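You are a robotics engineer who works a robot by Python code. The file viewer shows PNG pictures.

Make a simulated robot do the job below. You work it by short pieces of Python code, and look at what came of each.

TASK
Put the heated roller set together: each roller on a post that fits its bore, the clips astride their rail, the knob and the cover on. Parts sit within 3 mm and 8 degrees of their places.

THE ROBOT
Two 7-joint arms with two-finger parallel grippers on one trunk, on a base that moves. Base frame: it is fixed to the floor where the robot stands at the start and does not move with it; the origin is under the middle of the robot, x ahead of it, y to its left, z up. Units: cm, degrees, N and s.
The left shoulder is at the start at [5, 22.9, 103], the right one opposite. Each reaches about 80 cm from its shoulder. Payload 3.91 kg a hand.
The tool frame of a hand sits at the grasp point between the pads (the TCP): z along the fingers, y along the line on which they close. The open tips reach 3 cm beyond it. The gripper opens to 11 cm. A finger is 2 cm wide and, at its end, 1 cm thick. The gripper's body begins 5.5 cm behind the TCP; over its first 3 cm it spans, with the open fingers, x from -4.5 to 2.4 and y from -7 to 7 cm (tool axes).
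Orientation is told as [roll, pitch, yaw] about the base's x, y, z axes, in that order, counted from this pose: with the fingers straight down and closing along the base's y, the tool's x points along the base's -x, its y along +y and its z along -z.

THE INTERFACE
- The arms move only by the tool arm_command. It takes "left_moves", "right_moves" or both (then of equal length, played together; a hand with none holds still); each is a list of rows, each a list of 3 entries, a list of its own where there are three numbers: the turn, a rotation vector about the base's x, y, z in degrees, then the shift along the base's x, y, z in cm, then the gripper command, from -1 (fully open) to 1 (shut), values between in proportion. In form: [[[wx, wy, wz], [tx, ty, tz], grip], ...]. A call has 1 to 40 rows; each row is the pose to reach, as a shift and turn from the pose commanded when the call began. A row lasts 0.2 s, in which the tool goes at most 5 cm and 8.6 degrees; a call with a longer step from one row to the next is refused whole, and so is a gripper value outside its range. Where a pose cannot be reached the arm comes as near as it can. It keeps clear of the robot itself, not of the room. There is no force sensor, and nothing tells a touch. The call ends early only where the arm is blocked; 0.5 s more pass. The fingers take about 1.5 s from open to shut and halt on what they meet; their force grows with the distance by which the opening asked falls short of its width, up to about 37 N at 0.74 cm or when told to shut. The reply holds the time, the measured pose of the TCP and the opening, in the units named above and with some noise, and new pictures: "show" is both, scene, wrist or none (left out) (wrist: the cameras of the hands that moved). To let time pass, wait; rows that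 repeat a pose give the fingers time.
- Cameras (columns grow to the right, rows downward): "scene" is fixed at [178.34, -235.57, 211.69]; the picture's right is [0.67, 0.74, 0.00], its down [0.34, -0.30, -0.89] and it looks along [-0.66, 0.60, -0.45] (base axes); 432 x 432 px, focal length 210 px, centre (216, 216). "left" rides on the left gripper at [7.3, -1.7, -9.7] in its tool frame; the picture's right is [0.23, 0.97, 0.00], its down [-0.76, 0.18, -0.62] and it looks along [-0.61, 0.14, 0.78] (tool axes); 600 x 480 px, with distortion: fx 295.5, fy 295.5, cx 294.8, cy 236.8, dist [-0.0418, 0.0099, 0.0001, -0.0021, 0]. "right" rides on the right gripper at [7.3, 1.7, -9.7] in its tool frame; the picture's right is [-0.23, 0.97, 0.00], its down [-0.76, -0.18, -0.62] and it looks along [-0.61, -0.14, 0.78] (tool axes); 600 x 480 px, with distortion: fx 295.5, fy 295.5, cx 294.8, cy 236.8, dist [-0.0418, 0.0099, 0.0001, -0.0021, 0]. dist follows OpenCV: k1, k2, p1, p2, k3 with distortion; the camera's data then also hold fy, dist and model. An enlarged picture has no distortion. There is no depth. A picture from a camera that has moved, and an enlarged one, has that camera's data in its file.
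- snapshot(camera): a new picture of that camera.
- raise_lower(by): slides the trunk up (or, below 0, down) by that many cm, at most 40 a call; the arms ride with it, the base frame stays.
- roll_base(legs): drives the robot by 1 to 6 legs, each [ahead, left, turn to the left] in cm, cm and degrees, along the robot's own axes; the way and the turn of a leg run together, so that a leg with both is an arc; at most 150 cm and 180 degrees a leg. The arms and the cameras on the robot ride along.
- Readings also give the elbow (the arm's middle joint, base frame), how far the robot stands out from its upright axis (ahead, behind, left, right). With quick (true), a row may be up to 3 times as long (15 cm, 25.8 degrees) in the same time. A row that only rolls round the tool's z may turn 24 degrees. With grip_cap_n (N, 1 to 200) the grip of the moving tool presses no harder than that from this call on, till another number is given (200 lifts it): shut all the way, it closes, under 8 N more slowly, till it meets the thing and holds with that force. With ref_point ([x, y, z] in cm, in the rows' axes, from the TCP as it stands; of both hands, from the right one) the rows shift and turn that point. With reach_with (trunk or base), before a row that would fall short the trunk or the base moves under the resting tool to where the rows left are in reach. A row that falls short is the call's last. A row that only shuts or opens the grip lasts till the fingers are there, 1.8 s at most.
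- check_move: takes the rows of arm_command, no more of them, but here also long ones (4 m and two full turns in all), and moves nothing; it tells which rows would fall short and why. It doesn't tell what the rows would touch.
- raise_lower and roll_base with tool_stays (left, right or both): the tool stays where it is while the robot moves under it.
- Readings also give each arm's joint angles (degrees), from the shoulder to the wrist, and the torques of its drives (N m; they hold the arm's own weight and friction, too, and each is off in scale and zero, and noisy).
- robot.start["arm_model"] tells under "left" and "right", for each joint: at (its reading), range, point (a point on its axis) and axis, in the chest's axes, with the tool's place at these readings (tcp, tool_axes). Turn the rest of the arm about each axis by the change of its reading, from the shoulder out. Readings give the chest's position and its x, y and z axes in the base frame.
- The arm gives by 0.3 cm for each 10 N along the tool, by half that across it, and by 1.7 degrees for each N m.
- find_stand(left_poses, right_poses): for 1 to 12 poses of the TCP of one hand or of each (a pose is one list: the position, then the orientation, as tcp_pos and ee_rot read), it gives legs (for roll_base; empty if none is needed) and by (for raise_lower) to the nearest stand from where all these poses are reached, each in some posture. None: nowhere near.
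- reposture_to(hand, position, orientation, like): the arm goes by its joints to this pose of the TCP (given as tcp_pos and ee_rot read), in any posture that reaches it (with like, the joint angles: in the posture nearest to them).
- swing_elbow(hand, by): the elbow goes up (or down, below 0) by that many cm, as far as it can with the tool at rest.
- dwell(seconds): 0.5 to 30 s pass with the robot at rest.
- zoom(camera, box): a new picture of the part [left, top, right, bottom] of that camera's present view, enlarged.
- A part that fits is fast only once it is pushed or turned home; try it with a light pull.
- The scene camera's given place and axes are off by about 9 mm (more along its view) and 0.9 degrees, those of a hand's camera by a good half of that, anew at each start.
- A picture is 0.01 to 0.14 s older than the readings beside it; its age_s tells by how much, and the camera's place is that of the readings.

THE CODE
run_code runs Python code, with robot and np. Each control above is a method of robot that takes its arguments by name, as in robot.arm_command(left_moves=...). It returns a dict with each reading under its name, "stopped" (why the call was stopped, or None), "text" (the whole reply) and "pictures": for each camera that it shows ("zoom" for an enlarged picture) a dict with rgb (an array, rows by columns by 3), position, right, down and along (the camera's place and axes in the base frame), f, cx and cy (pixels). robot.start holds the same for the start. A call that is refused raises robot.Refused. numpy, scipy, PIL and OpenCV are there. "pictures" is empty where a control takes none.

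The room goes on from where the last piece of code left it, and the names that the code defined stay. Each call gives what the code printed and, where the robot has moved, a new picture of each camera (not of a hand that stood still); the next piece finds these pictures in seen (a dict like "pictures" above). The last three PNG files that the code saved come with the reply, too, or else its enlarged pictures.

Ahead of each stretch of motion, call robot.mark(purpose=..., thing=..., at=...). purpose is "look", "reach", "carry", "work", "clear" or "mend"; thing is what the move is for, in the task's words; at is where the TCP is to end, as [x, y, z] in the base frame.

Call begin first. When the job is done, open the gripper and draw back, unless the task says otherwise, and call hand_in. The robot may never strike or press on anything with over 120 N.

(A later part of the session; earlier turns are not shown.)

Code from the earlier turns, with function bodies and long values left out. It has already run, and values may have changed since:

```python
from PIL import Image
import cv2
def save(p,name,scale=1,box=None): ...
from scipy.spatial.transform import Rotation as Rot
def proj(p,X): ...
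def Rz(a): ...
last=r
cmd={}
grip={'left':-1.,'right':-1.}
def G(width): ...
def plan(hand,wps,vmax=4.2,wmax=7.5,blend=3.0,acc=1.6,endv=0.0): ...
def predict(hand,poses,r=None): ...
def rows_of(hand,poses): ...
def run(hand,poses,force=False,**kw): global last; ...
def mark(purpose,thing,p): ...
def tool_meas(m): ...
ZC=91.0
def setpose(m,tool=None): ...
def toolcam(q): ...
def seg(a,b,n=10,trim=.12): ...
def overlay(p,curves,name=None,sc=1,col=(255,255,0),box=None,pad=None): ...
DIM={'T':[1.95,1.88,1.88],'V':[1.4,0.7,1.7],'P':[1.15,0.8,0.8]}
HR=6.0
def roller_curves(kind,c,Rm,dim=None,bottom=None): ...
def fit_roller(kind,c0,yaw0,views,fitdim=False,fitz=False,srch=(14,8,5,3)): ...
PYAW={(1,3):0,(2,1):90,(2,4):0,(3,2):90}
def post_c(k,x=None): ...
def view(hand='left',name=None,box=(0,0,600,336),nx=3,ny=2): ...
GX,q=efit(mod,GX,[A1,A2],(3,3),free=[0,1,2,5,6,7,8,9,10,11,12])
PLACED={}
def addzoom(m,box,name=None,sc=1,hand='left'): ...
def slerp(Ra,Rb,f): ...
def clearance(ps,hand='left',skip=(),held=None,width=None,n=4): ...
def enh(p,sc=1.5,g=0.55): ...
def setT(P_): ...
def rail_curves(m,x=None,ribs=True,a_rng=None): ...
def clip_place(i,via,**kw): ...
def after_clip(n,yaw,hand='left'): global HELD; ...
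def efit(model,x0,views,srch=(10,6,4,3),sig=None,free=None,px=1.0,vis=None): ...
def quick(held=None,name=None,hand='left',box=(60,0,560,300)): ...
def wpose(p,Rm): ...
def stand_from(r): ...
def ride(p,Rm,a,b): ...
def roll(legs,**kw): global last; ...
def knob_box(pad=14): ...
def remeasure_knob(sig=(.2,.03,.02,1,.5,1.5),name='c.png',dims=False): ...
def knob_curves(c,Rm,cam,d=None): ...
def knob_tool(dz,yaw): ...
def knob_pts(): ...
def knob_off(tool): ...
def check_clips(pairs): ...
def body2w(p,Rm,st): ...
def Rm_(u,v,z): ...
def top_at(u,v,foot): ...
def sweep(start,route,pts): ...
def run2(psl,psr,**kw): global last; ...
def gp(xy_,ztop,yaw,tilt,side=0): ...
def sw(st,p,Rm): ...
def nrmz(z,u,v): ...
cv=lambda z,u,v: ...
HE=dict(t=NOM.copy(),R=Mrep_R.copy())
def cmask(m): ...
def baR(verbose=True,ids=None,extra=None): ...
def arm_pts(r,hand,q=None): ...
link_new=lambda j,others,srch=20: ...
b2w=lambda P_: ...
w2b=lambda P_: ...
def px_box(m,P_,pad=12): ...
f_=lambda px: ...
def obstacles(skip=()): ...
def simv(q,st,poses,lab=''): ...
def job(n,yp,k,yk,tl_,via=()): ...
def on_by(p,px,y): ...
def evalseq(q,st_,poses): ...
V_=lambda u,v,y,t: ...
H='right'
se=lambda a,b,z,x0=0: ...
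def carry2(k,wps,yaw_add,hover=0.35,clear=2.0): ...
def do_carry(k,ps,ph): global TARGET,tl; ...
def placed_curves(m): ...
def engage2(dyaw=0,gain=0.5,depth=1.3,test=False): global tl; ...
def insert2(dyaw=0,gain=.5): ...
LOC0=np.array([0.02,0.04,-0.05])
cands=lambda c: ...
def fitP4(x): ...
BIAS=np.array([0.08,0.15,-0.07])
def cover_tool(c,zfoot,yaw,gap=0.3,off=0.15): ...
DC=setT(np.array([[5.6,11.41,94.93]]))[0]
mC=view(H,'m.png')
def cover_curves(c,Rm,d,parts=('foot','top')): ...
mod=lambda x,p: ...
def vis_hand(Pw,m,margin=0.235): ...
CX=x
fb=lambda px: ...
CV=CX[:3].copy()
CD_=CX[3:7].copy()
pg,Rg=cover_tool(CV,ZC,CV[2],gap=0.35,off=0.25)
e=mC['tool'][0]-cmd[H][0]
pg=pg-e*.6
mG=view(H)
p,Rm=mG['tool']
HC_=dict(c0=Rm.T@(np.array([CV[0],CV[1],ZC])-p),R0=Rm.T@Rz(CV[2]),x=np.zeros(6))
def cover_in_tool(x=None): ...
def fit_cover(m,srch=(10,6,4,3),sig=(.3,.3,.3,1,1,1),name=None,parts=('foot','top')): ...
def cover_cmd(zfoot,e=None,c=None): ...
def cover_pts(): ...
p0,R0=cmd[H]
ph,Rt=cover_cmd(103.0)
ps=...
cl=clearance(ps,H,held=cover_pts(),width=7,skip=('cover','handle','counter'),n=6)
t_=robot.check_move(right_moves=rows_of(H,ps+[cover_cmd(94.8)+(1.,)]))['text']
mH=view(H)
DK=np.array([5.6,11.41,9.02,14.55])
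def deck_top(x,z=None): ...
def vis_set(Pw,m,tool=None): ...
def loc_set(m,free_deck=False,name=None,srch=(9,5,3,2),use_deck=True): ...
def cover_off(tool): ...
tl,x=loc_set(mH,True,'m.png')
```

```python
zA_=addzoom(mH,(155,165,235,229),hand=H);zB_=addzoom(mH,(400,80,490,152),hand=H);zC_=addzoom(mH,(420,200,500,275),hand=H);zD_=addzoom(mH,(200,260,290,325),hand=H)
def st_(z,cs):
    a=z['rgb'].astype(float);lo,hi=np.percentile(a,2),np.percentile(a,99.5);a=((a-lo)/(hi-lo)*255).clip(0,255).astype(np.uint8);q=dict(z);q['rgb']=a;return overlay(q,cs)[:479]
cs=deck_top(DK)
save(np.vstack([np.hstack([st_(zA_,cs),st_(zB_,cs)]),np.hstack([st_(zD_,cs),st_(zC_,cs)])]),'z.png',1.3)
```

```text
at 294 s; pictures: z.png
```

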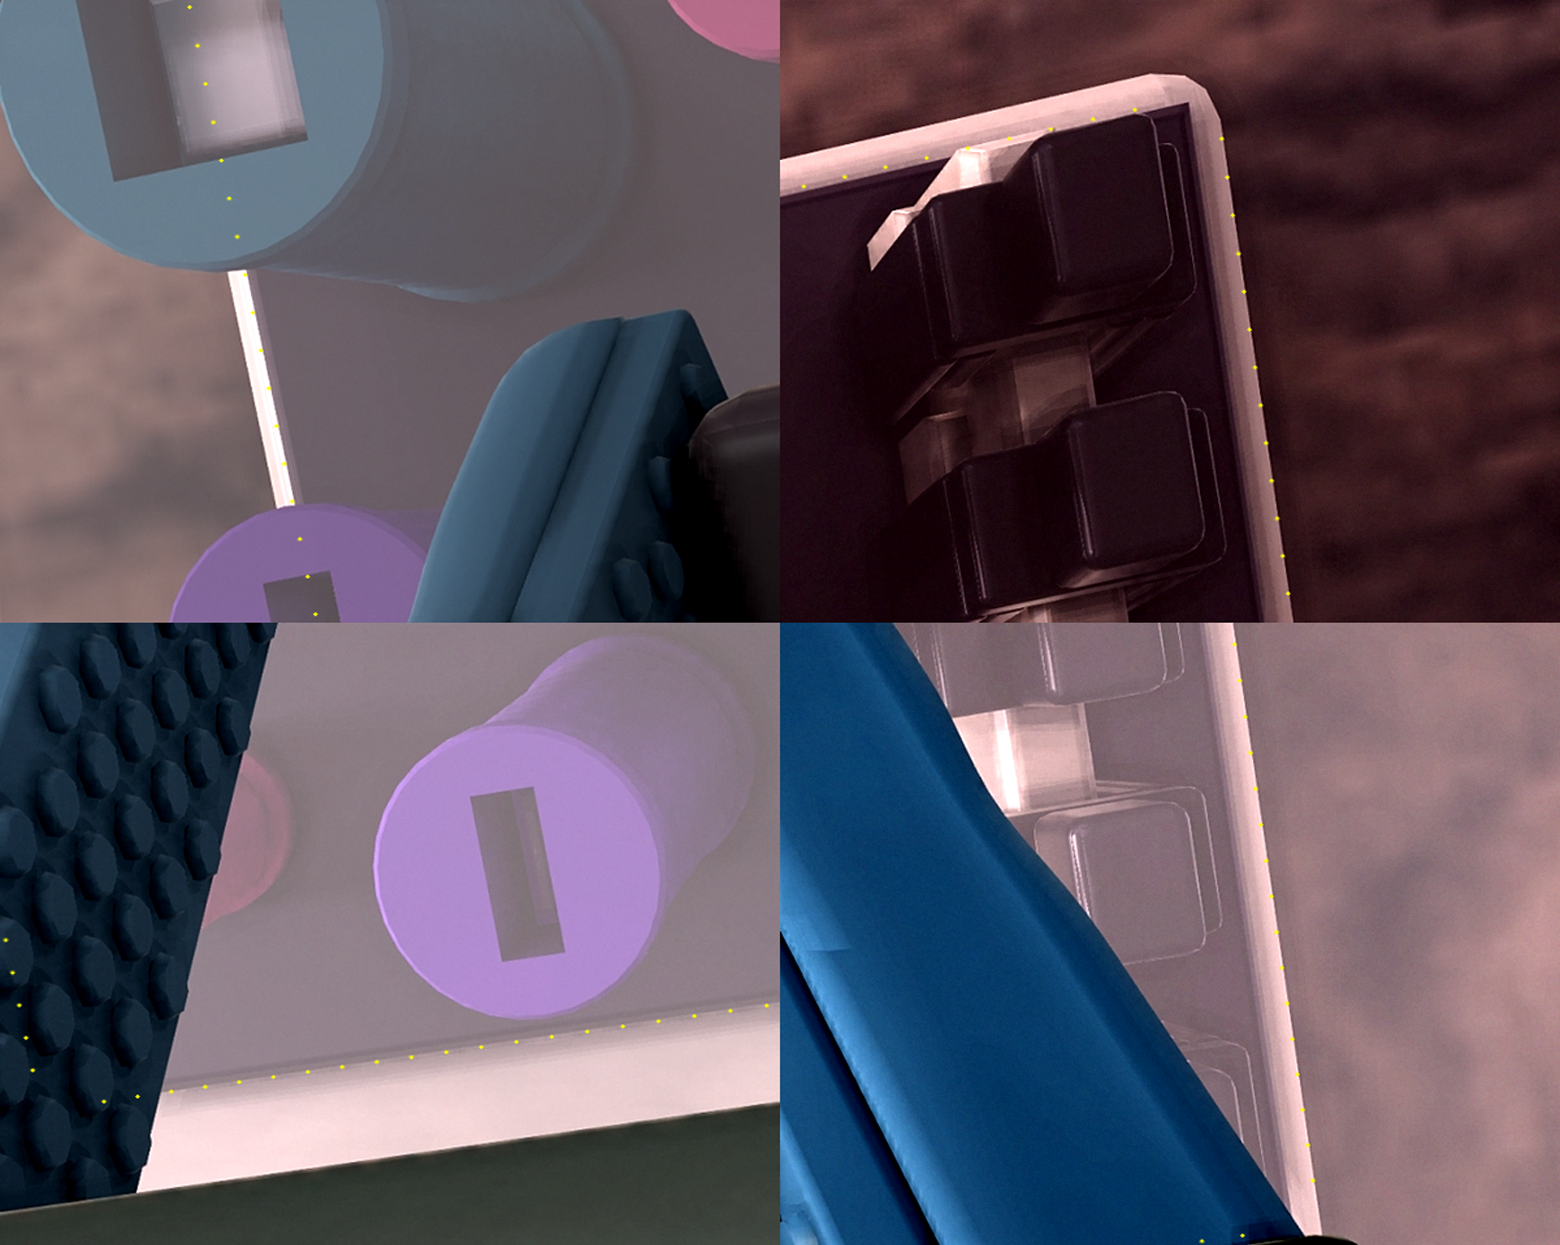

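```python
zE_=addzoom(mH,(230,110,350,160),hand=H);zF_=addzoom(mH,(320,262,410,305),hand=H)
def prof(z,p,q_,n,zz,rng=.9):
    """brightness across the line p-q (set coordinates), n outward"""
    o=np.arange(-rng,rng+.001,.02);L=np.linspace(0,1,40)[:,None];base=np.array(p)*(1-L)+np.array(q_)*L
    P_=base[:,None]+o[None,:,None]*np.array(n);W_=setT(np.c_[P_.reshape(-1,2),np.full(P_.shape[0]*P_.shape[1],zz)])
    px=proj(z,W_).reshape(40,-1,2).astype(np.float32);g=cv2.remap(z['rgb'].astype(np.float32).mean(2),px[...,0],px[...,1],cv2.INTER_LINEAR);return o,np.median(g,0)
import PIL.ImageDraw as ID
def plot(curves,name):
    im=Image.new('RGB',(1400,260*len(curves)),'white');d=ID.Draw(im)
    for i,(lab,o,g) in enumerate(curves):
        X=lambda v:50+(v-o[0])/(o[-1]-o[0])*1300;Y=lambda v:260*i+230-(v-g.min())/(np.ptp(g)+1e-9)*200
        for t in np.arange(np.ceil(o[0]*10)/10,o[-1],.1): d.line([X(t),260*i+20,X(t),260*i+235],fill=(220,220,220));d.text((X(t)-12,260*i+238),'%.1f'%t,fill='black')
        d.line([(X(a),Y(b)) for a,b in zip(o,g)],fill='blue',width=2);d.text((55,260*i+5),lab,fill='red')
    im.save(name)
zz=GX[5]-.25;C_=[]
for lab,z,p,q_,n,c0 in[('-v (half from 11.2)',zA_,(1.2,11.2-14.3),(3.6,11.2-14.3),(0,-1),14.3),('+v',zB_,(-2,11.2+14.3),(3,11.2+14.3),(0,1),14.3),('+v 2',zC_,(7,11.2+14.3),(12,11.2+14.3),(0,1),14.3),('-u (half from 5.6)',zE_,(5.6-9,4),(5.6-9,11),(-1,0),9),('+u',zD_,(5.6+9,1.5),(5.6+9,5),(1,0),9),('+u 2',zF_,(5.6+9,14),(5.6+9,17),(1,0),9)]:
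    o,g=prof(z,p,q_,n,zz);C_.append((lab,o+c0,g))
plot(C_,'z.png')
```

```text
at 294 s; pictures: z.png
```

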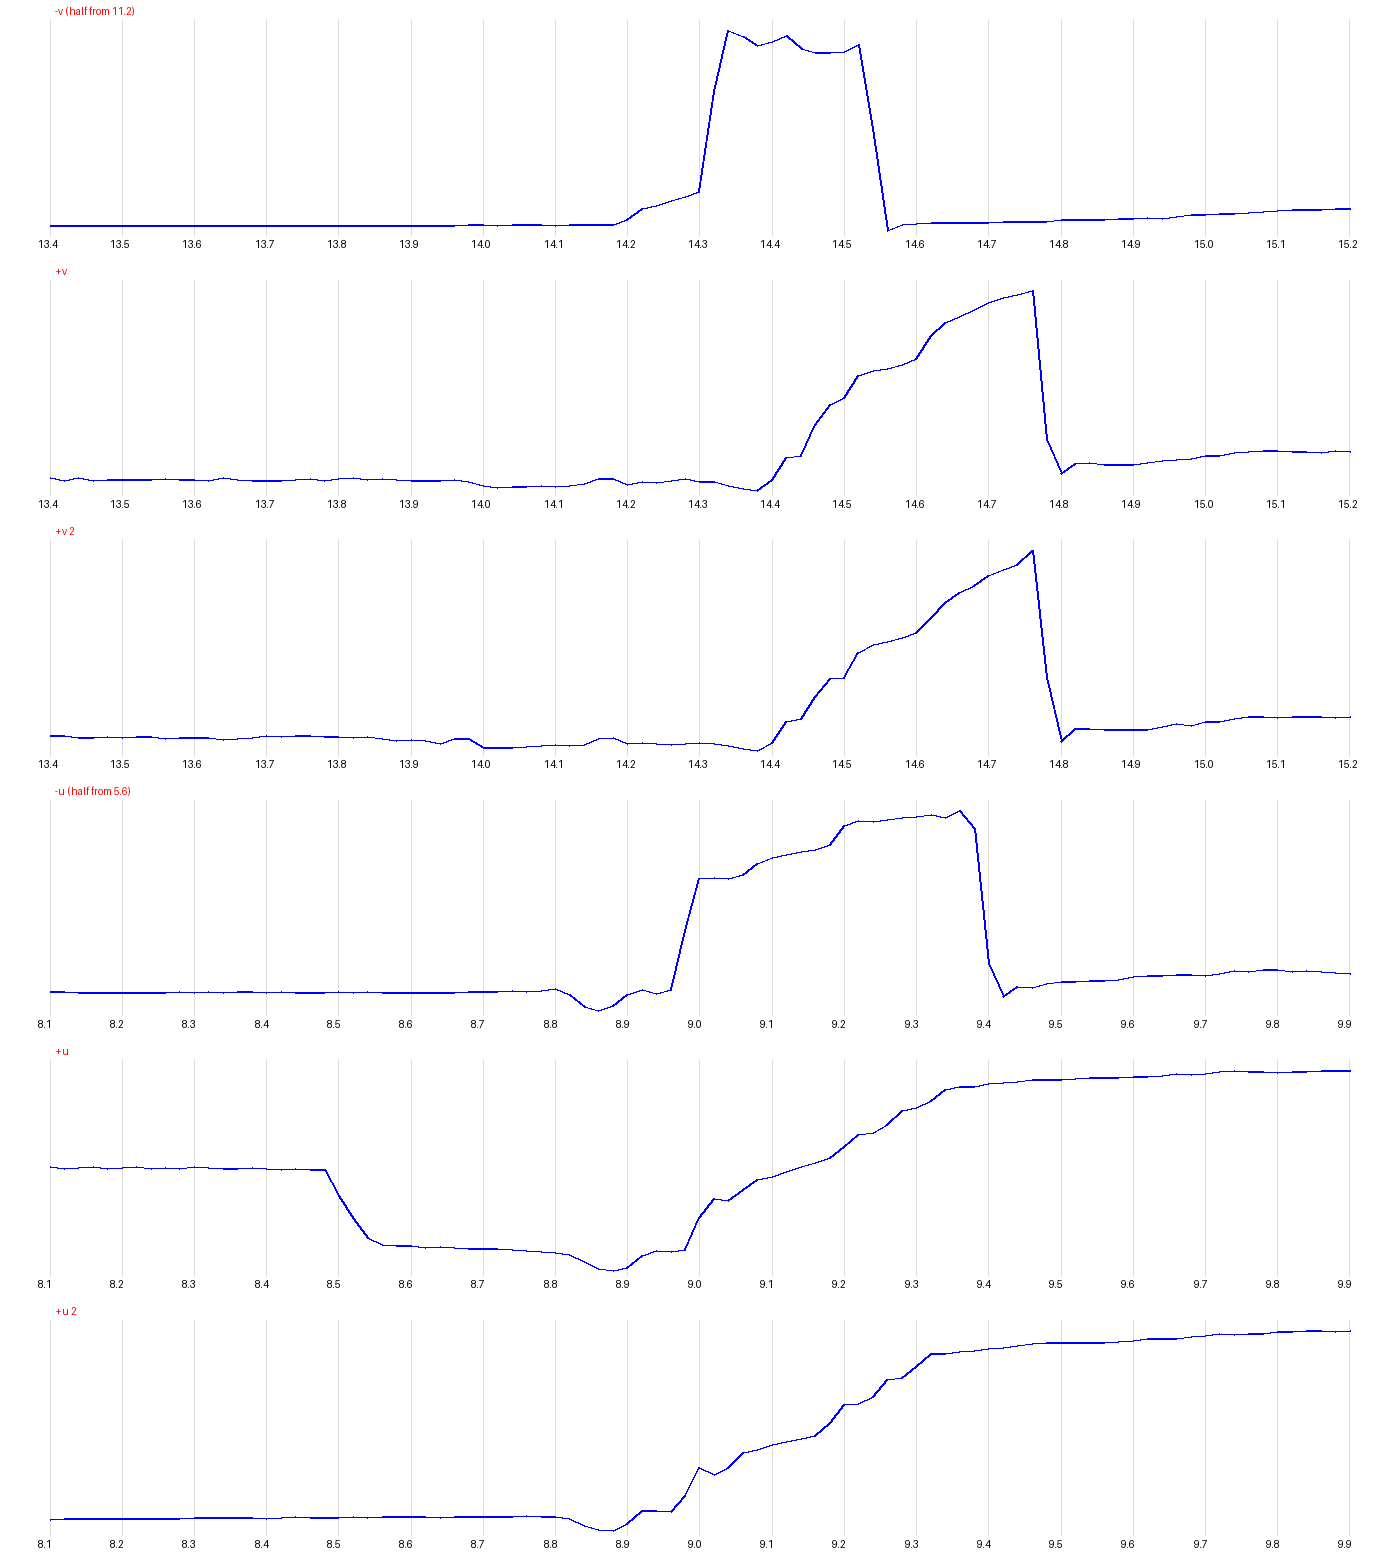

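```python
DK=np.array([5.6,11.25,8.98,14.36]);DC=setT(np.array([[DK[0],DK[1],94.93]]))[0]
d,w=cover_off(tl)
e=np.array([0.12,0.13,-0.2]);pc,Rt=cover_cmd(95.45,e)
Rn=Rot.from_rotvec(np.radians([0,0.2,0])).as_matrix()@Rt   # the load turns the hand a little
Rn=Rot.from_rotvec(np.radians([0.2,0,-0.05])).as_matrix()@Rn
cc,Rc=cover_in_tool();pc=np.array([DC[0],DC[1],95.45])-Rt@cc-e
print(pc-cmd[H][0],np.degrees(Rot.from_matrix(Rn@cmd[H][1].T).as_rotvec()))
ps=plan(H,[(pc+[0,0,5],Rn,None,1.8),(pc+[0,0,1.2],Rn,None,1.8),(pc,Rn,None,.4)],blend=1,acc=.8);print(len(ps),predict(H,ps))
run(H,ps)
mI=view(H);fit_cover(mI,srch=(6,4,3),parts=('top',),sig=(.05,.05,.05,.1,.3,.2));tl,x=loc_set(mI,False,'m.png',use_deck=False);cover_off(tl);print(last['right_joint torques'])
```

```text
cover-deck [0.137 0.037 7.885] turn [ 0.04 -0.3   0.08] tool-cmd [ 0.146  0.112 -0.245]
[-0.05335831 -0.04837166 -7.41599362] [-0.07742249  0.18380353 -0.09023036]
8 {'err': np.float64(0.01), 'elbow_v': np.float64(16.8), 'elbow_z': np.float64(122.6), 'margin': array([ 96.,  82.,  93.,  38.,  62.,  51., 156.]), 'q': array([ 64.8,  64.1, -54.1,  40. , -97.5,  56. , -16.1]), 'n': 8}
t 295.8 rows 8 tcp [100.81  25.34 106.53] dp [-0.11  0.19  0.06] dw [-0.1  0.   0.2] grip 6.97 q [64.8, 63.9, -53.8, 39.3, -97.2, 56.0, -16.9] elbow [141.  17. 123.] stopped None
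cover in hand [ 0.08  -0.057  0.056  0.285 -0.028  0.051] {'n': 76, 'med': 0.3, 'inl': 0.91, 'sd': [0.011, 0.012, 0.007, 0.088, 0.098, 0.072]}
loc [ 0.053 -0.07  -0.061 -0.388  0.021 -0.159  5.6   11.25   8.98  14.36 ] {'n': 233, 'med': 0.73, 'inl': 0.67, 'sd': [0.012, 0.015, 0.018, 0.104, 0.091, 0.051]}
cover-deck [-0.134 -0.061  0.646] turn [-0.25  0.2  -0.06] tool-cmd [ 0.015  0.102 -0.092]
[12.76, 7.03, 5.05, 2.66, 0.11, -1.07, 0.02]
at 296 s; pictures: scene, right, m.png
```

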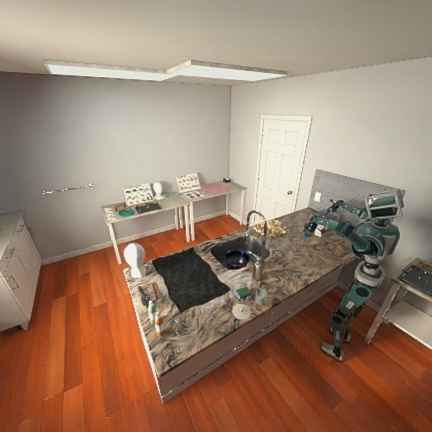

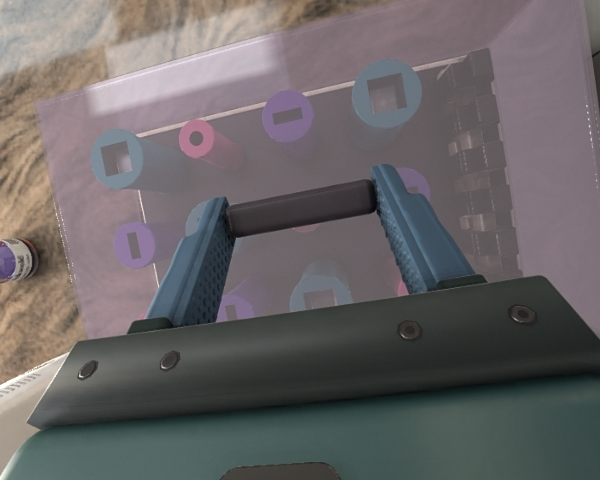

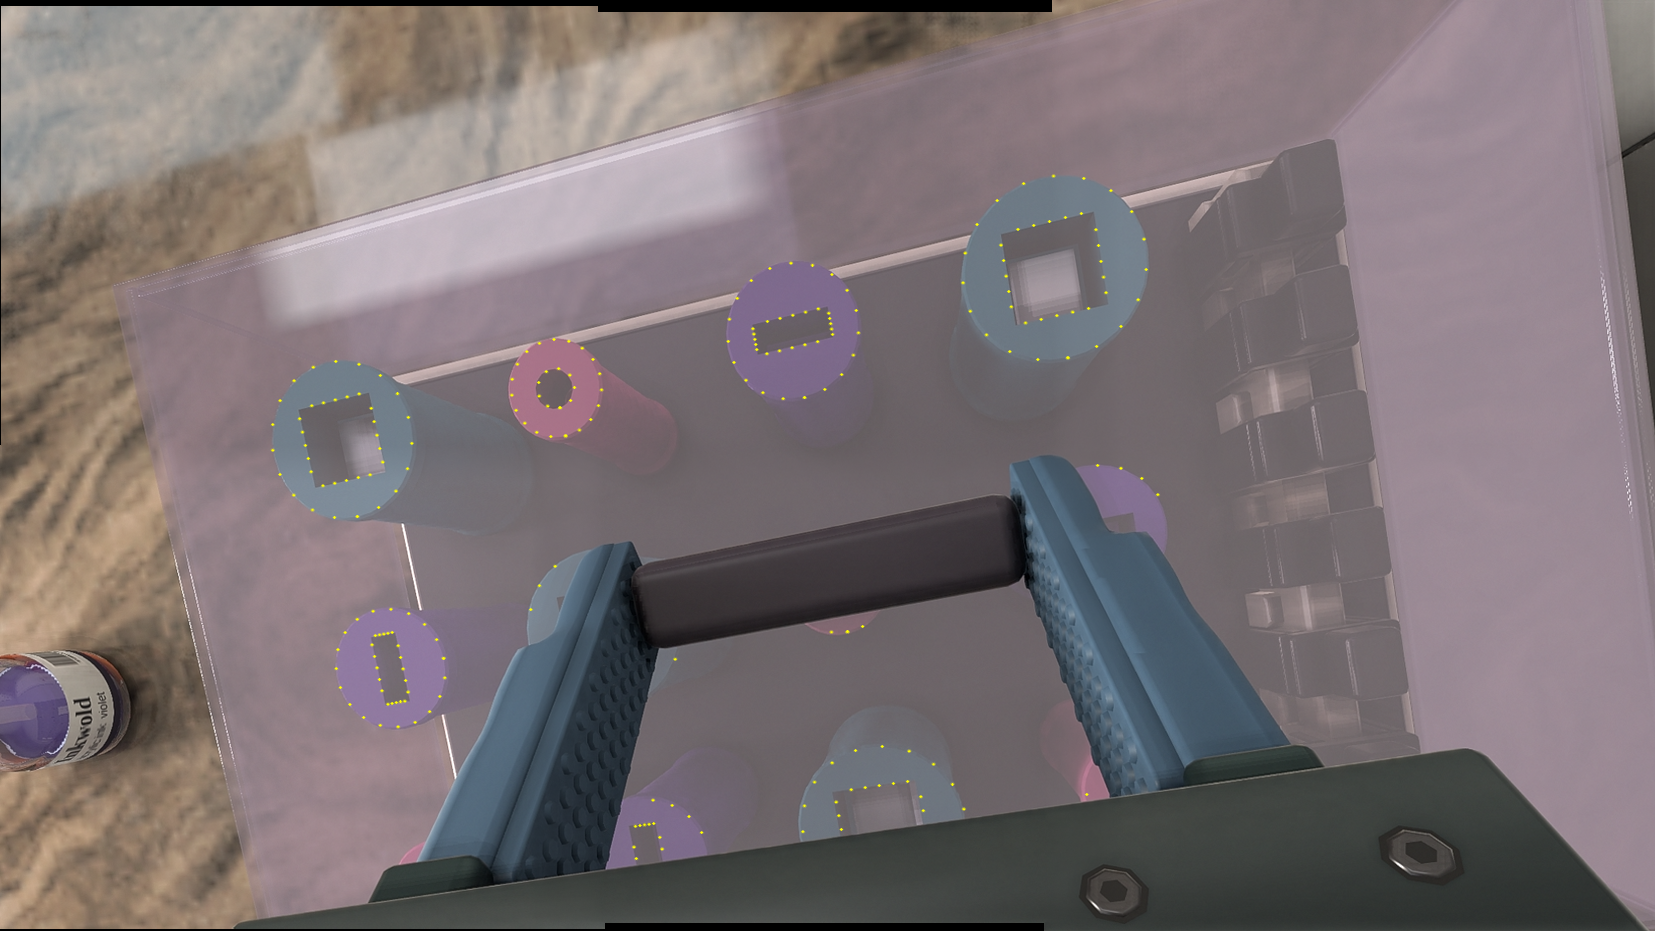

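```python
def gaps(m,name='z.png'):
    zs_=[addzoom(m,bx,hand=H) for bx in[(130,180,190,228),(470,90,540,230),(205,95,285,140),(290,70,370,115),(400,45,480,90)]]
    zz=GX[5]-.25;C_=[]
    for lab,z,p,q_,n,c0 in[('-v',zs_[0],(2.0,11.25-14.5),(3.4,11.25-14.5),(0,-1),14.5),('+v',zs_[1],(2.6,11.25+14.5),(3.2,11.25+14.5),(0,1),14.5),('-u left',zs_[2],(5.6-9,4.5),(5.6-9,7),(-1,0),9),('-u mid',zs_[3],(5.6-9,12),(5.6-9,14.5),(-1,0),9),('-u right',zs_[4],(5.6-9,20.5),(5.6-9,22.5),(-1,0),9)]:
        o,g=prof(z,p,q_,n,zz);C_.append((lab,o+c0,g))
    plot(C_,name);return zs_
zs_=gaps(mI)
```

```text
at 296 s; pictures: z.png
```

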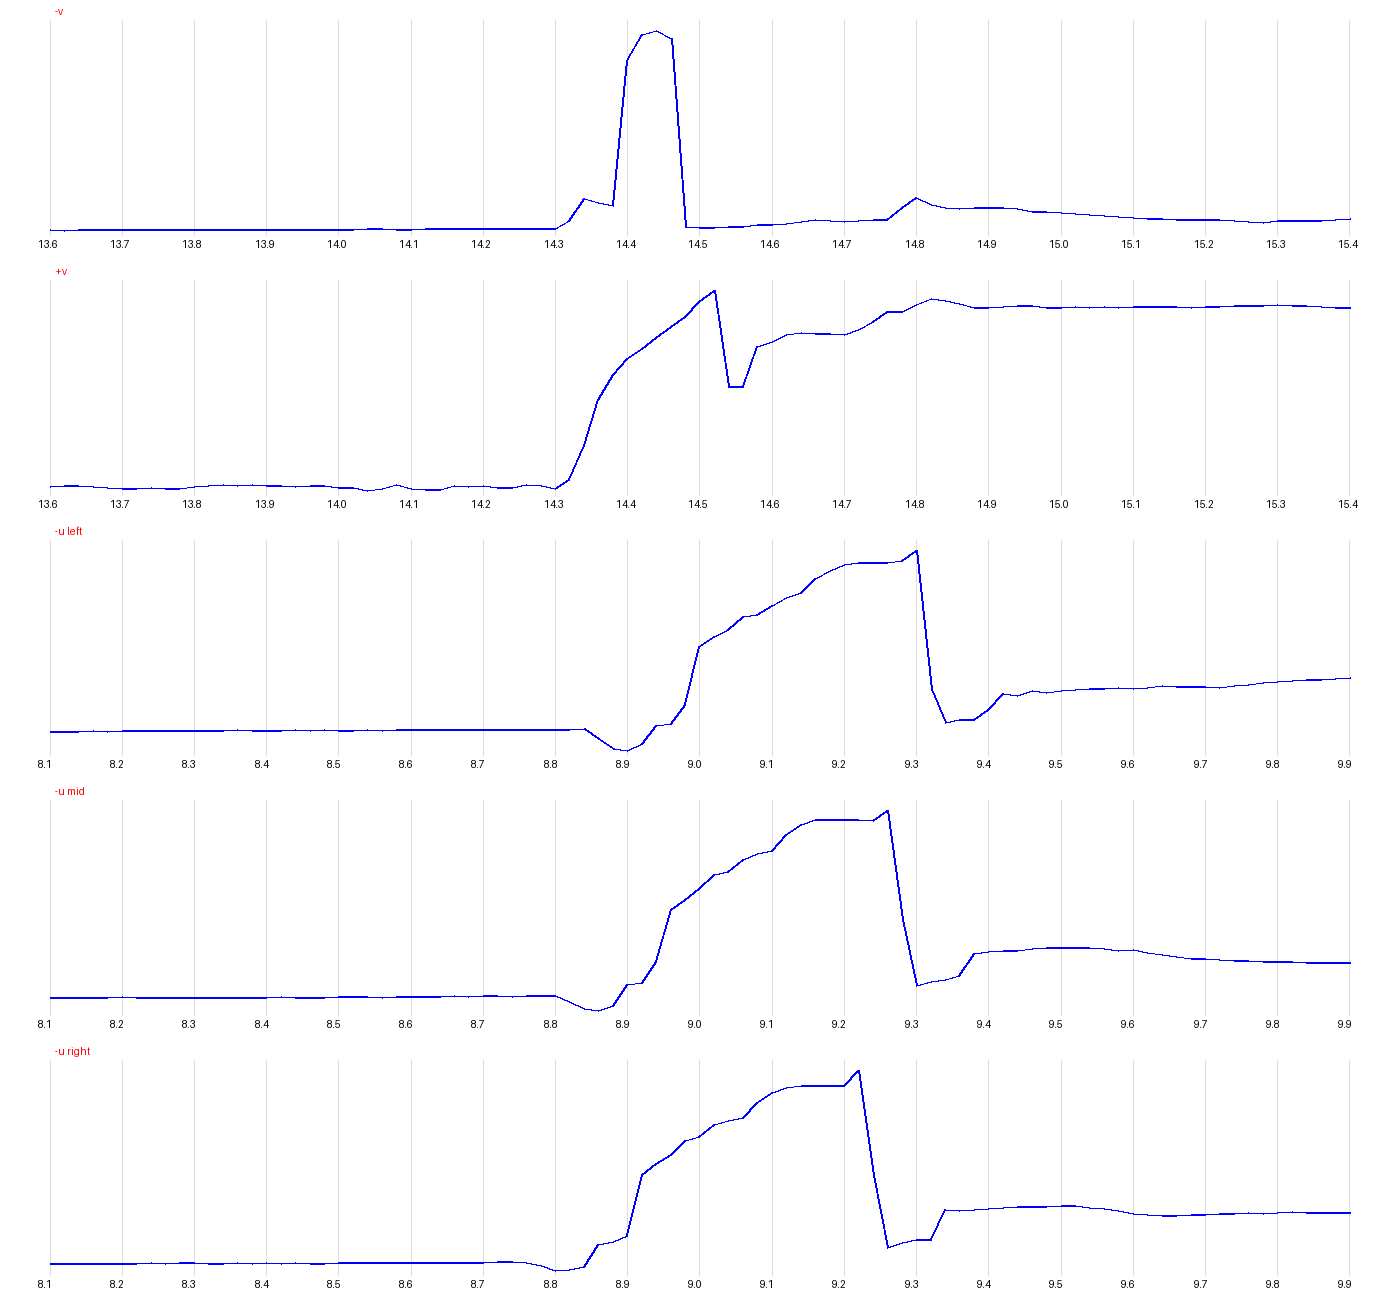

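```python
p0,R0=cmd[H];sh_=np.array([0.14,0.06,0]);D=0.646+0.1
run(H,[(p0+sh_*a-[0,0,D*f],R0,1.) for a,f in((.7,.12),(1,.35),(1,.62),(1,.86),(1,1))])
mJ=view(H);fit_cover(mJ,srch=(6,4,3),parts=('top',),sig=(.05,.05,.05,.1,.3,.2));tl,x=loc_set(mJ,False,None,use_deck=False);cover_off(tl);print(last['right_joint torques'])
zs_=gaps(mJ)
```

```text
t 297.2 rows 5 tcp [101.1   25.27 105.65] dp [ 0.04  0.06 -0.08] dw [0.1 0.  0.1] grip 6.97 q [63.4, 64.2, -53.8, 39.9, -96.8, 55.0, -16.6] elbow [141.  16. 122.] stopped None
cover in hand [ 0.091 -0.055  0.055  0.28  -0.077  0.044] {'n': 76, 'med': 0.23, 'inl': 0.96, 'sd': [0.009, 0.012, 0.007, 0.085, 0.095, 0.063]}
loc [ 0.012 -0.042  0.003 -0.382  0.025 -0.142  5.6   11.25   8.98  14.36 ] {'n': 232, 'med': 0.62, 'inl': 0.67, 'sd': [0.011, 0.014, 0.017, 0.099, 0.091, 0.045]}
cover-deck [ 0.119 -0.008 -0.107] turn [-0.12  0.09 -0.13] tool-cmd [ 0.106  0.065 -0.096]
[12.37, 6.56, 4.54, 1.75, 0.29, -0.8, 0.09]
at 297 s; pictures: scene, right, z.png
```

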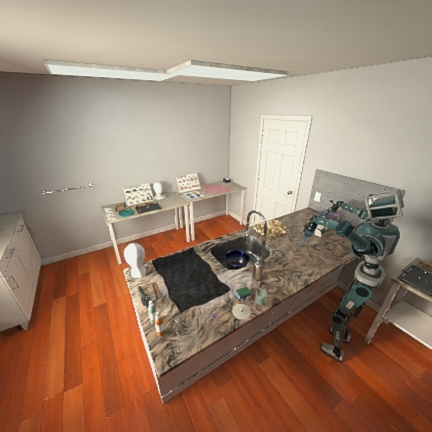

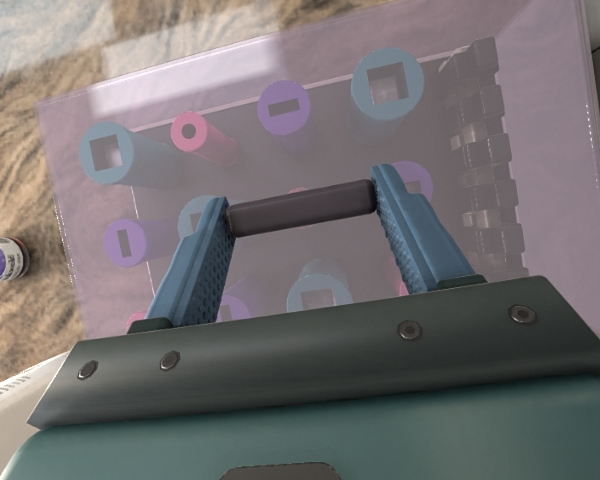

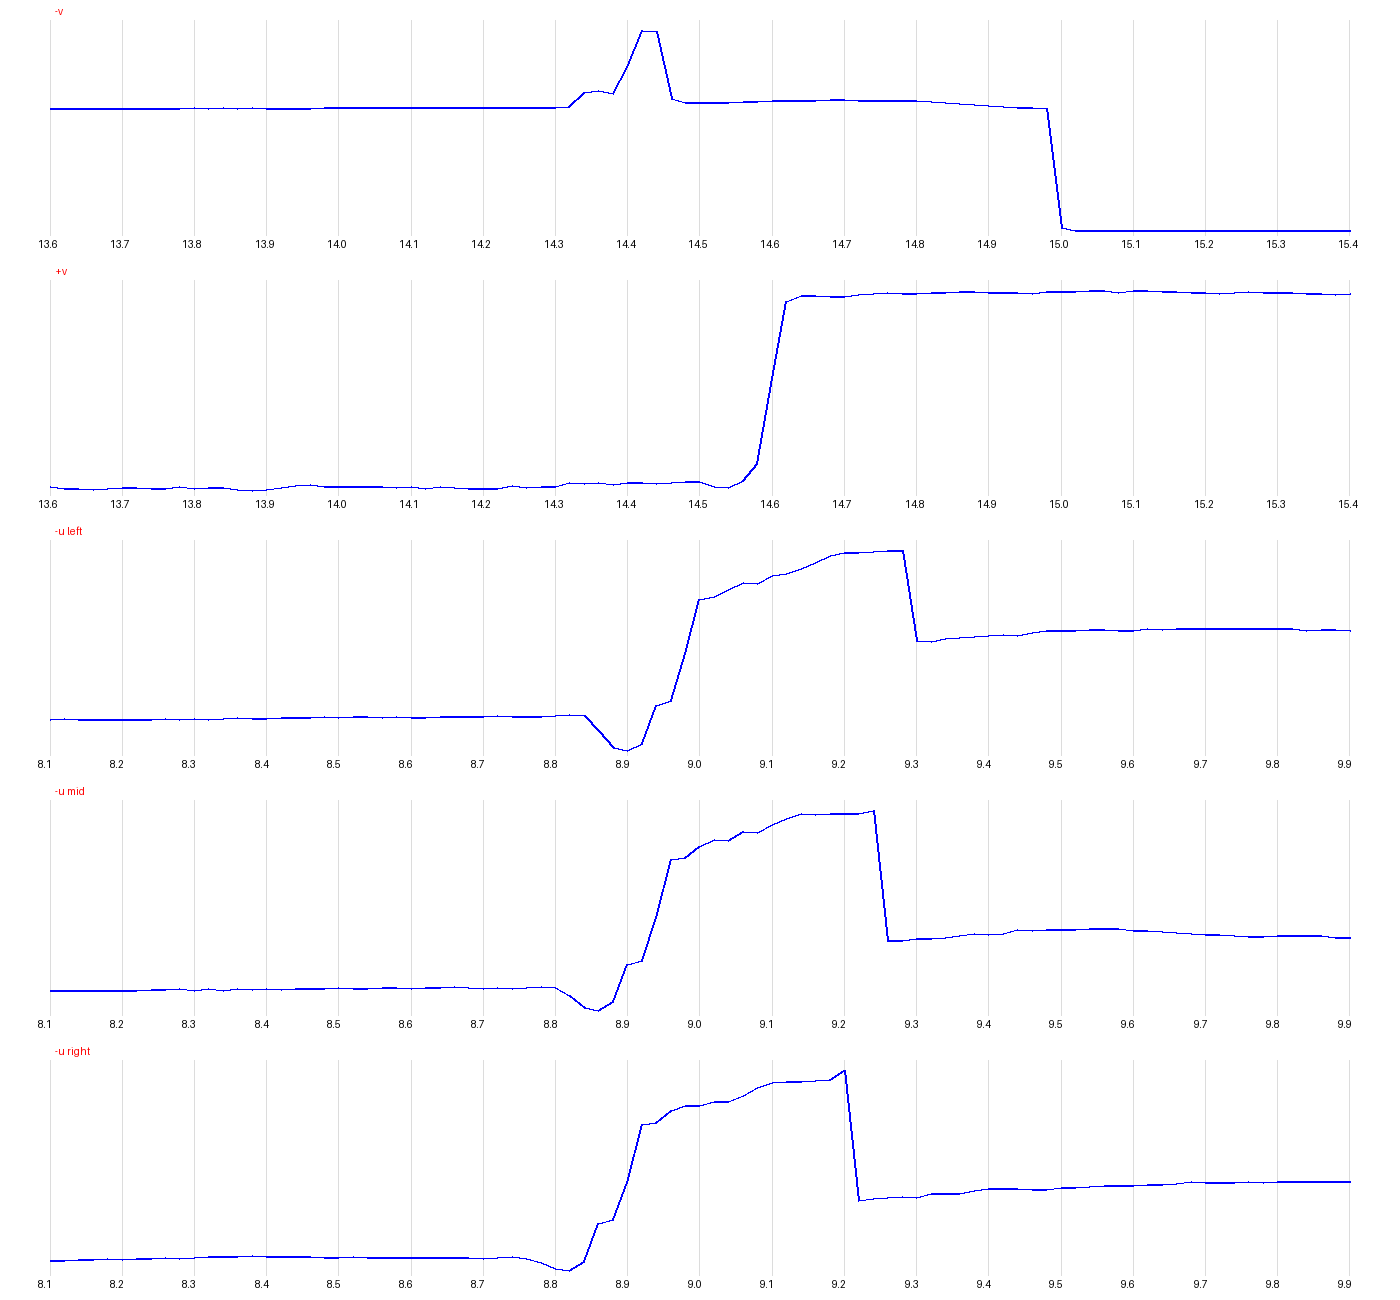

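```python
p0,R0=cmd[H];p1=p0+[-0.03,0,-0.17]
mark('carry','the cover',p1);run(H,[(p1,R0,1.)]);print(last['right_joint torques'])
pre=[(p1.copy(),R0,G(8.8))];g0=grip[H];grip[H]=G(8.8)
ps=pre+plan(H,[(p1+[0,0,5],R0,G(9.5),2.5),(np.array([113,25,120.]),R0,-1.0)],blend=2.5);grip[H]=g0
print(predict(H,ps))
mark('clear','the cover',ps[-1][0]);run(H,ps)
mE=view(H,'m.png')
```

```text
t 297.5 rows 1 tcp [101.1   25.25 105.65] dp [0.07 0.04 0.09] dw [0.1 0.  0.1] grip 6.97 q [63.3, 64.2, -53.8, 40.1, -96.8, 54.9, -16.5] elbow [141.  16. 122.] stopped None
[9.98, 5.33, 3.8, 1.41, 0.34, -0.06, -0.05]
{'err': np.float64(0.0), 'elbow_v': np.float64(23.7), 'elbow_z': np.float64(122.3), 'margin': array([102.,  53.,  93.,  38.,  65.,  48., 155.]), 'q': array([ 64.3,  94.1, -52.5,  80.4, -90.8,  66.9,   1.2]), 'n': 9}
t 300.1 rows 9 tcp [113.04  25.08 120.28] dp [0.04 0.08 0.28] dw [ 0.1 -0.1 -0.2] grip 10.91 q [64.5, 93.8, -51.6, 80.2, -91.3, 68.1, 1.3] elbow [153.  24. 129.] stopped None
at 300 s; pictures: scene, right, m.png
```

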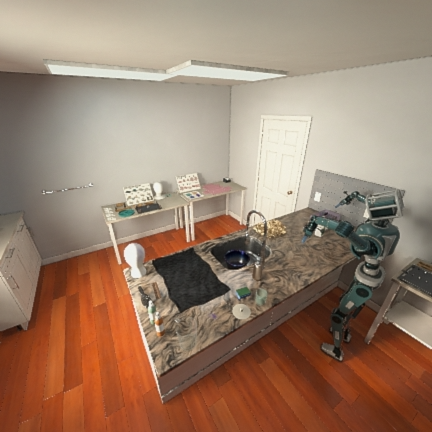

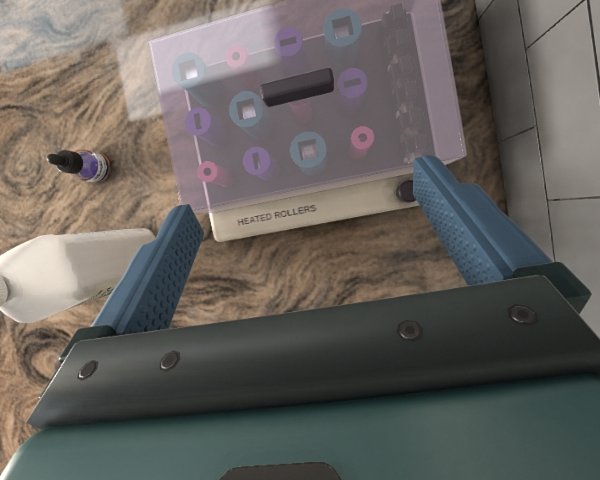

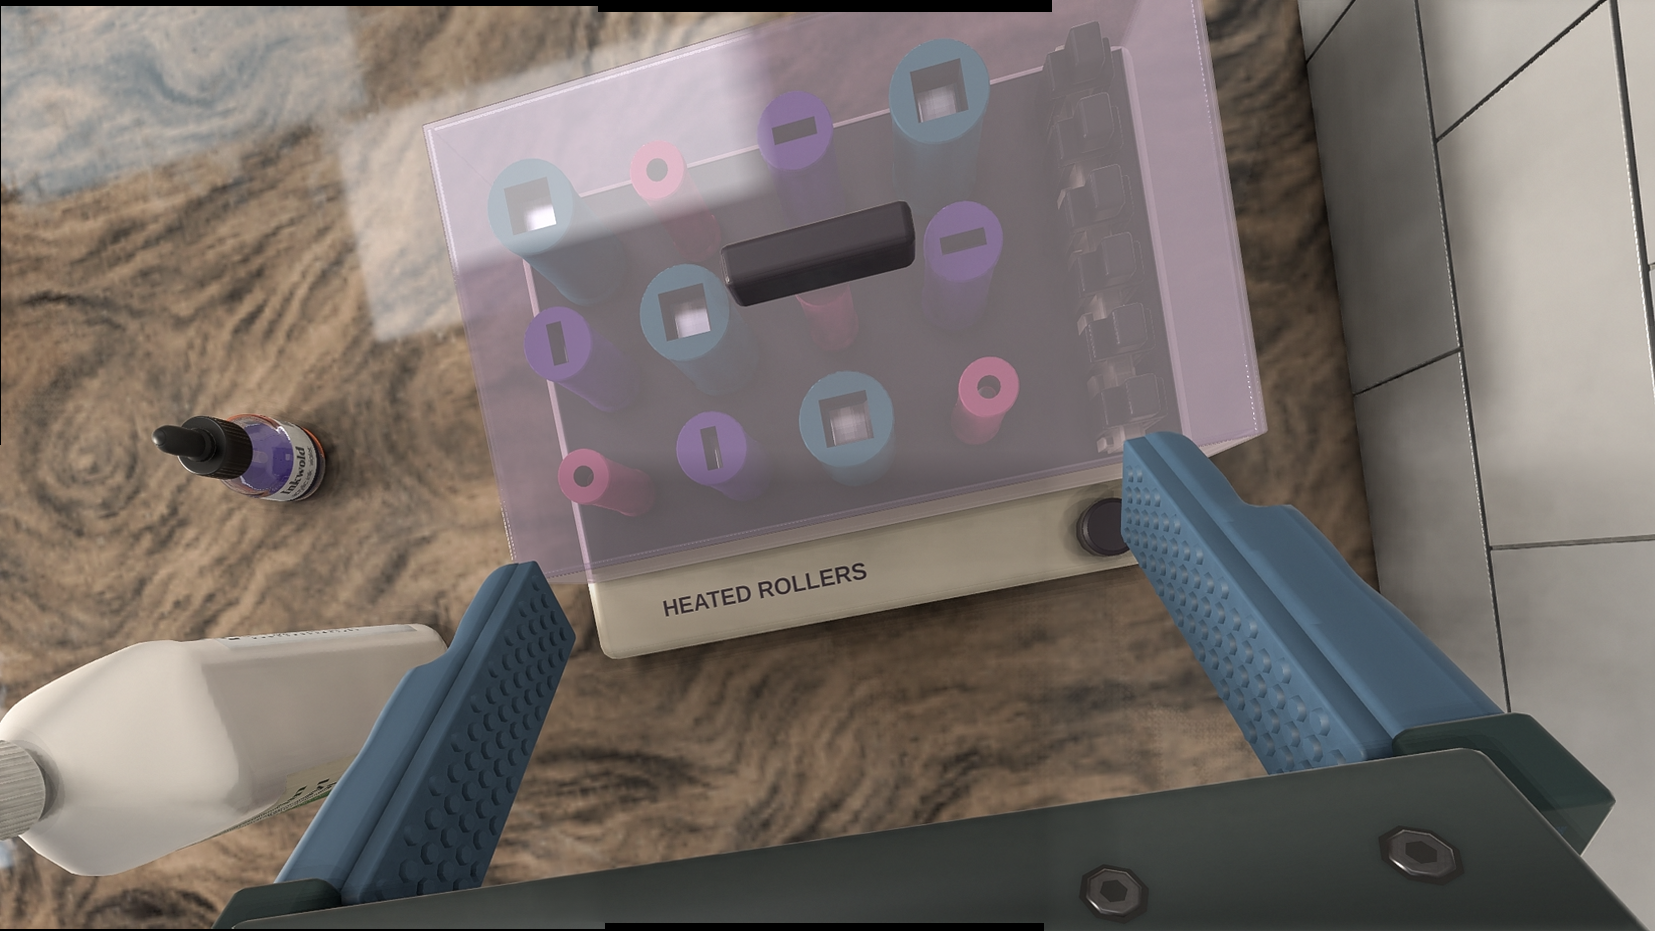

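```python
HC_keep=dict(HC_)
# the bar's place in the tool frame, so that what it hides is left out
p,Rm=mE['tool'];HC_=dict(c0=Rm.T@(np.array([DC[0],DC[1],94.88])-p),R0=Rm.T@Rz(GX[2]),x=np.zeros(6))
tl,x=loc_set(mE,False,None,use_deck=False)
a_,b_,t_,h_=CD_;A_,B_=a_+t_,b_+t_
def md(x,p):
    c=np.array(x[:3]);R_=Rot.from_rotvec(np.radians(x[3:6])).as_matrix()@Rz(GX[2]);L=lambda p,q_,n:seg(c+R_@np.array(p,float),c+R_@np.array(q_,float),n,.03)
    return [L((-A_,-B_,h_),(-A_,B_,h_),50),L((-A_,-B_,h_),(A_,-B_,h_),34),L((-A_,B_,h_),(A_,B_,h_),34),L((A_-.04,-B_,0),(A_-.04,B_,0),50)]
x,q=efit(md,[DC[0],DC[1],94.88,0,0,0],[mE],(8,5,3,2),sig=np.array([.3,.3,.3,.7,.7,1]),vis=lambda P_,x,p:vis_hand(P_,mE));print('cover',(x[:2]-DC[:2]).round(2),'foot z',x[2].round(2),'turn',x[3:].round(2),q)
cs=md(x,mE)
for k,kind in sorted(PLACED.items()):
    if k==(2,3): continue
    c=post_c(k)+[0,0,GX[5]+HR];y,q=fit_roller(kind,c,GX[2]+PYAW.get(k,0),[mE],srch=(5,3,2));print(k,kind,(y[:2]-c[:2]).round(2),round(y[3]-GX[2]-PYAW.get(k,0),1),q['inl']);cs+=roller_curves(kind,y[:3],Rz(y[3]))
overlay(mE,cs,'m.png',box=(380,0,1320,680),sc=1.5)
a0=robot.start['pictures']['scene']['rgb'];a1=robot.snapshot(camera='scene')['pictures']['scene']['rgb']
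save(np.hstack([a0[130:420,80:],a1[130:420,80:]]),'d.png',2.3)
zk_=addzoom(mE,(360,20,470,215),hand=H);Image.fromarray(enh(zk_,1.6,.7)).save('k.png')
```

```text
loc [ 0.047  0.116  0.094 -0.357  0.041  0.009  5.6   11.25   8.98  14.36 ] {'n': 413, 'med': 0.53, 'inl': 0.8, 'sd': [0.028, 0.045, 0.034, 0.11, 0.082, 0.052]}
cover [0.04 0.06] foot z 94.73 turn [-0.11 -0.22 -0.09] {'n': 132, 'med': 0.14, 'inl': 0.98, 'sd': [0.008, 0.008, 0.018, 0.164, 0.184, 0.06]}
(1, 1) T [0.02 0.04] -0.1 0.97
(1, 2) P [-0.   -0.04] 0.0 0.93
(1, 3) V [-0.03  0.02] -0.1 0.97
(1, 4) T [-0.01  0.05] -0.2 0.86
(2, 1) V [0.03 0.03] -0.0 0.9
(2, 2) T [ 0.05 -0.04] -0.5 0.89
(2, 4) V [ 0.01 -0.01] 0.1 0.91
(3, 1) P [-0.04  0.  ] 0.0 0.83
(3, 2) V [-0.02 -0.  ] 0.2 0.91
(3, 3) T [ 0.   -0.02] -0.1 0.93
(3, 4) P [-0.01  0.02] 0.0 0.75
at 300 s; pictures: m.png, d.png, k.png
```

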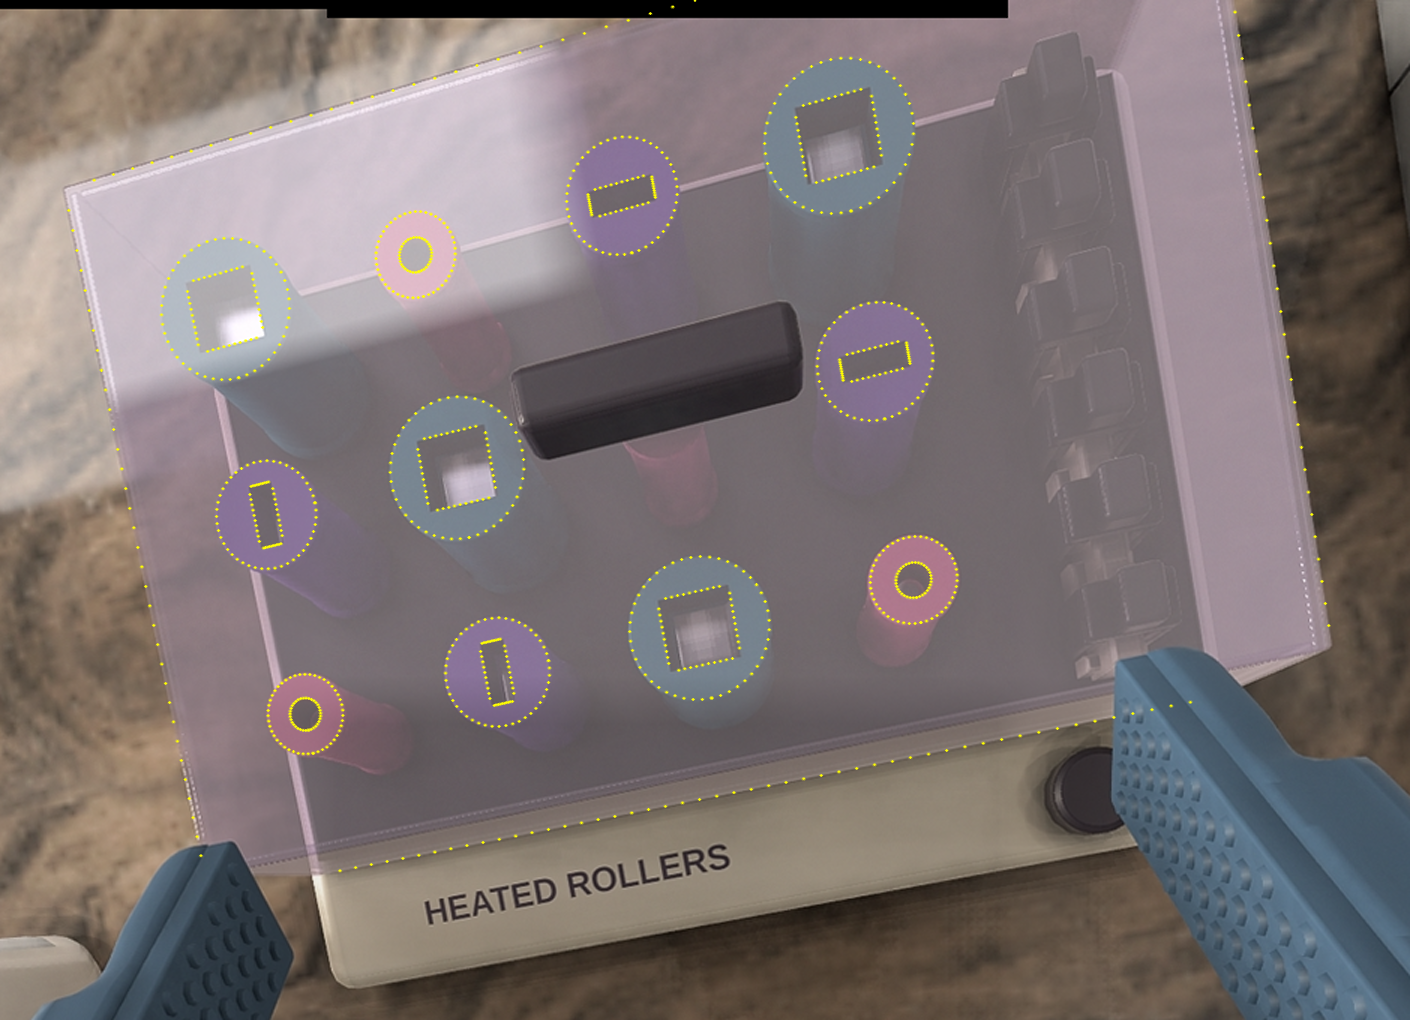

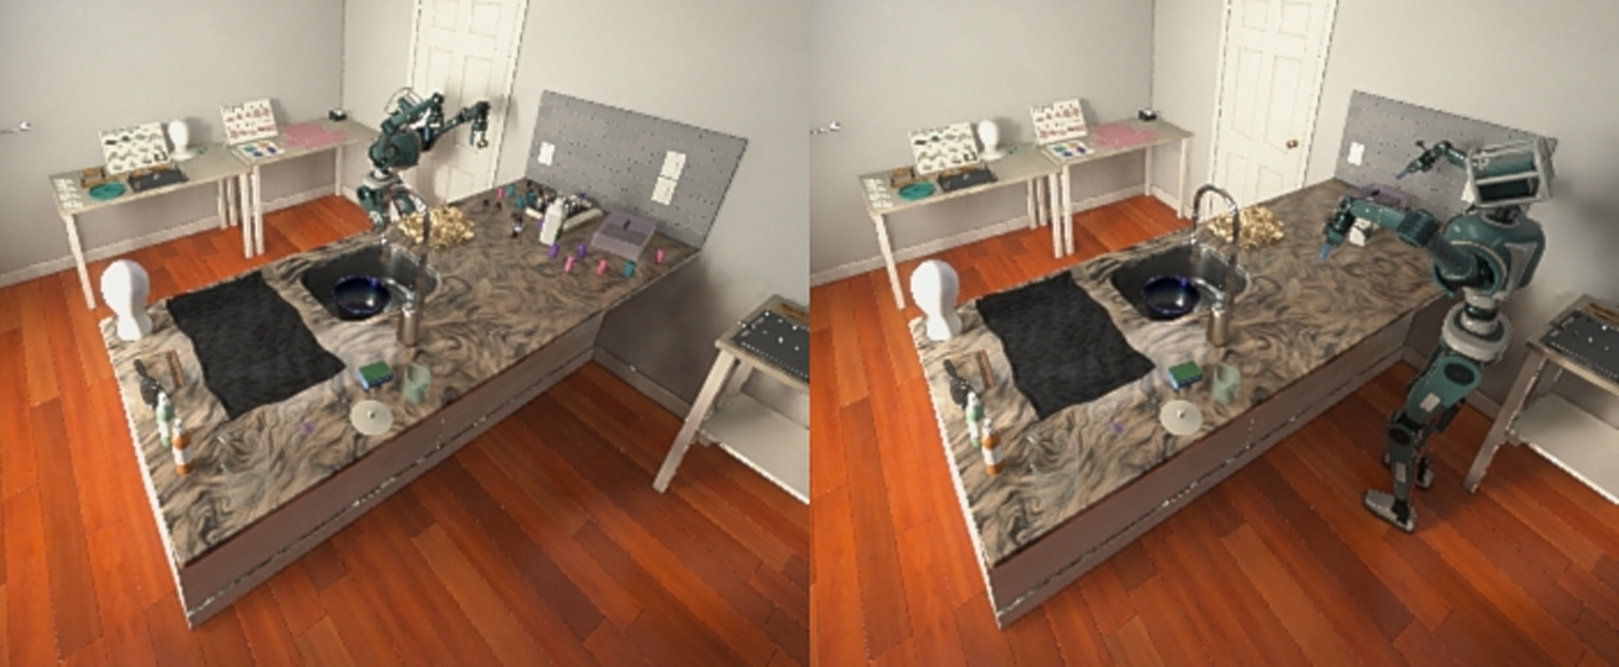

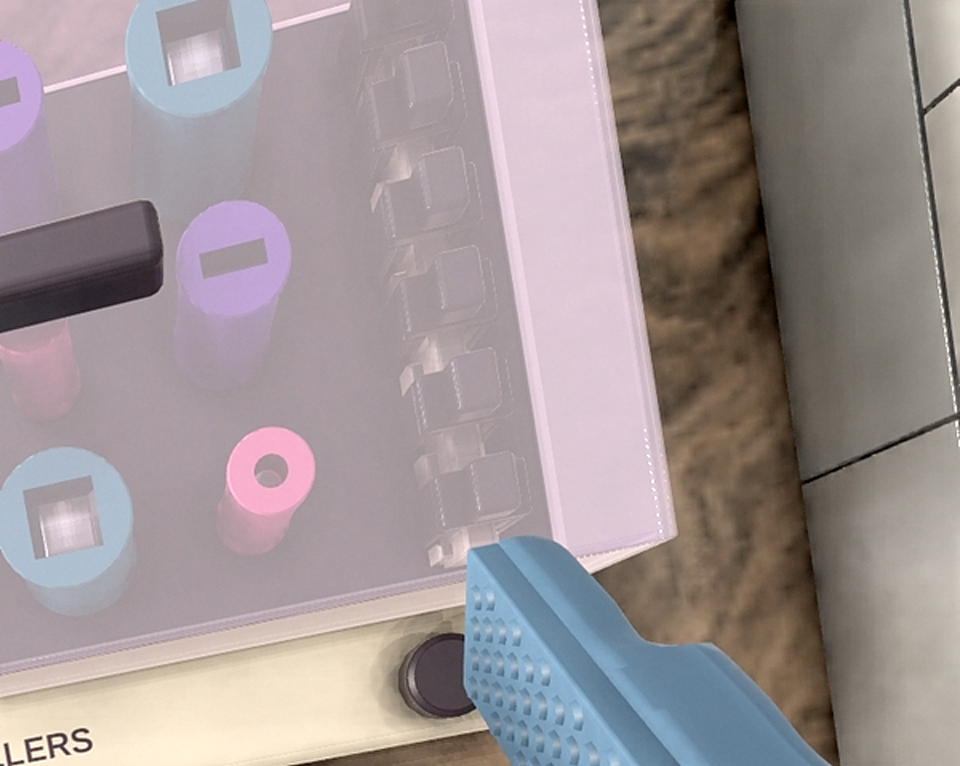

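```python
mark('clear','the heated roller set',cmd['left'][0])
r=robot.arm_command(left_moves=[[[0,0,0],[0,0,0],-1.0]]);last=r;print(r['left_grip_width'],r['right_grip_width'],r['stopped'],r['t'])
```

```text
10.98 10.91 None 301.5
at 302 s; pictures: scene, left
```

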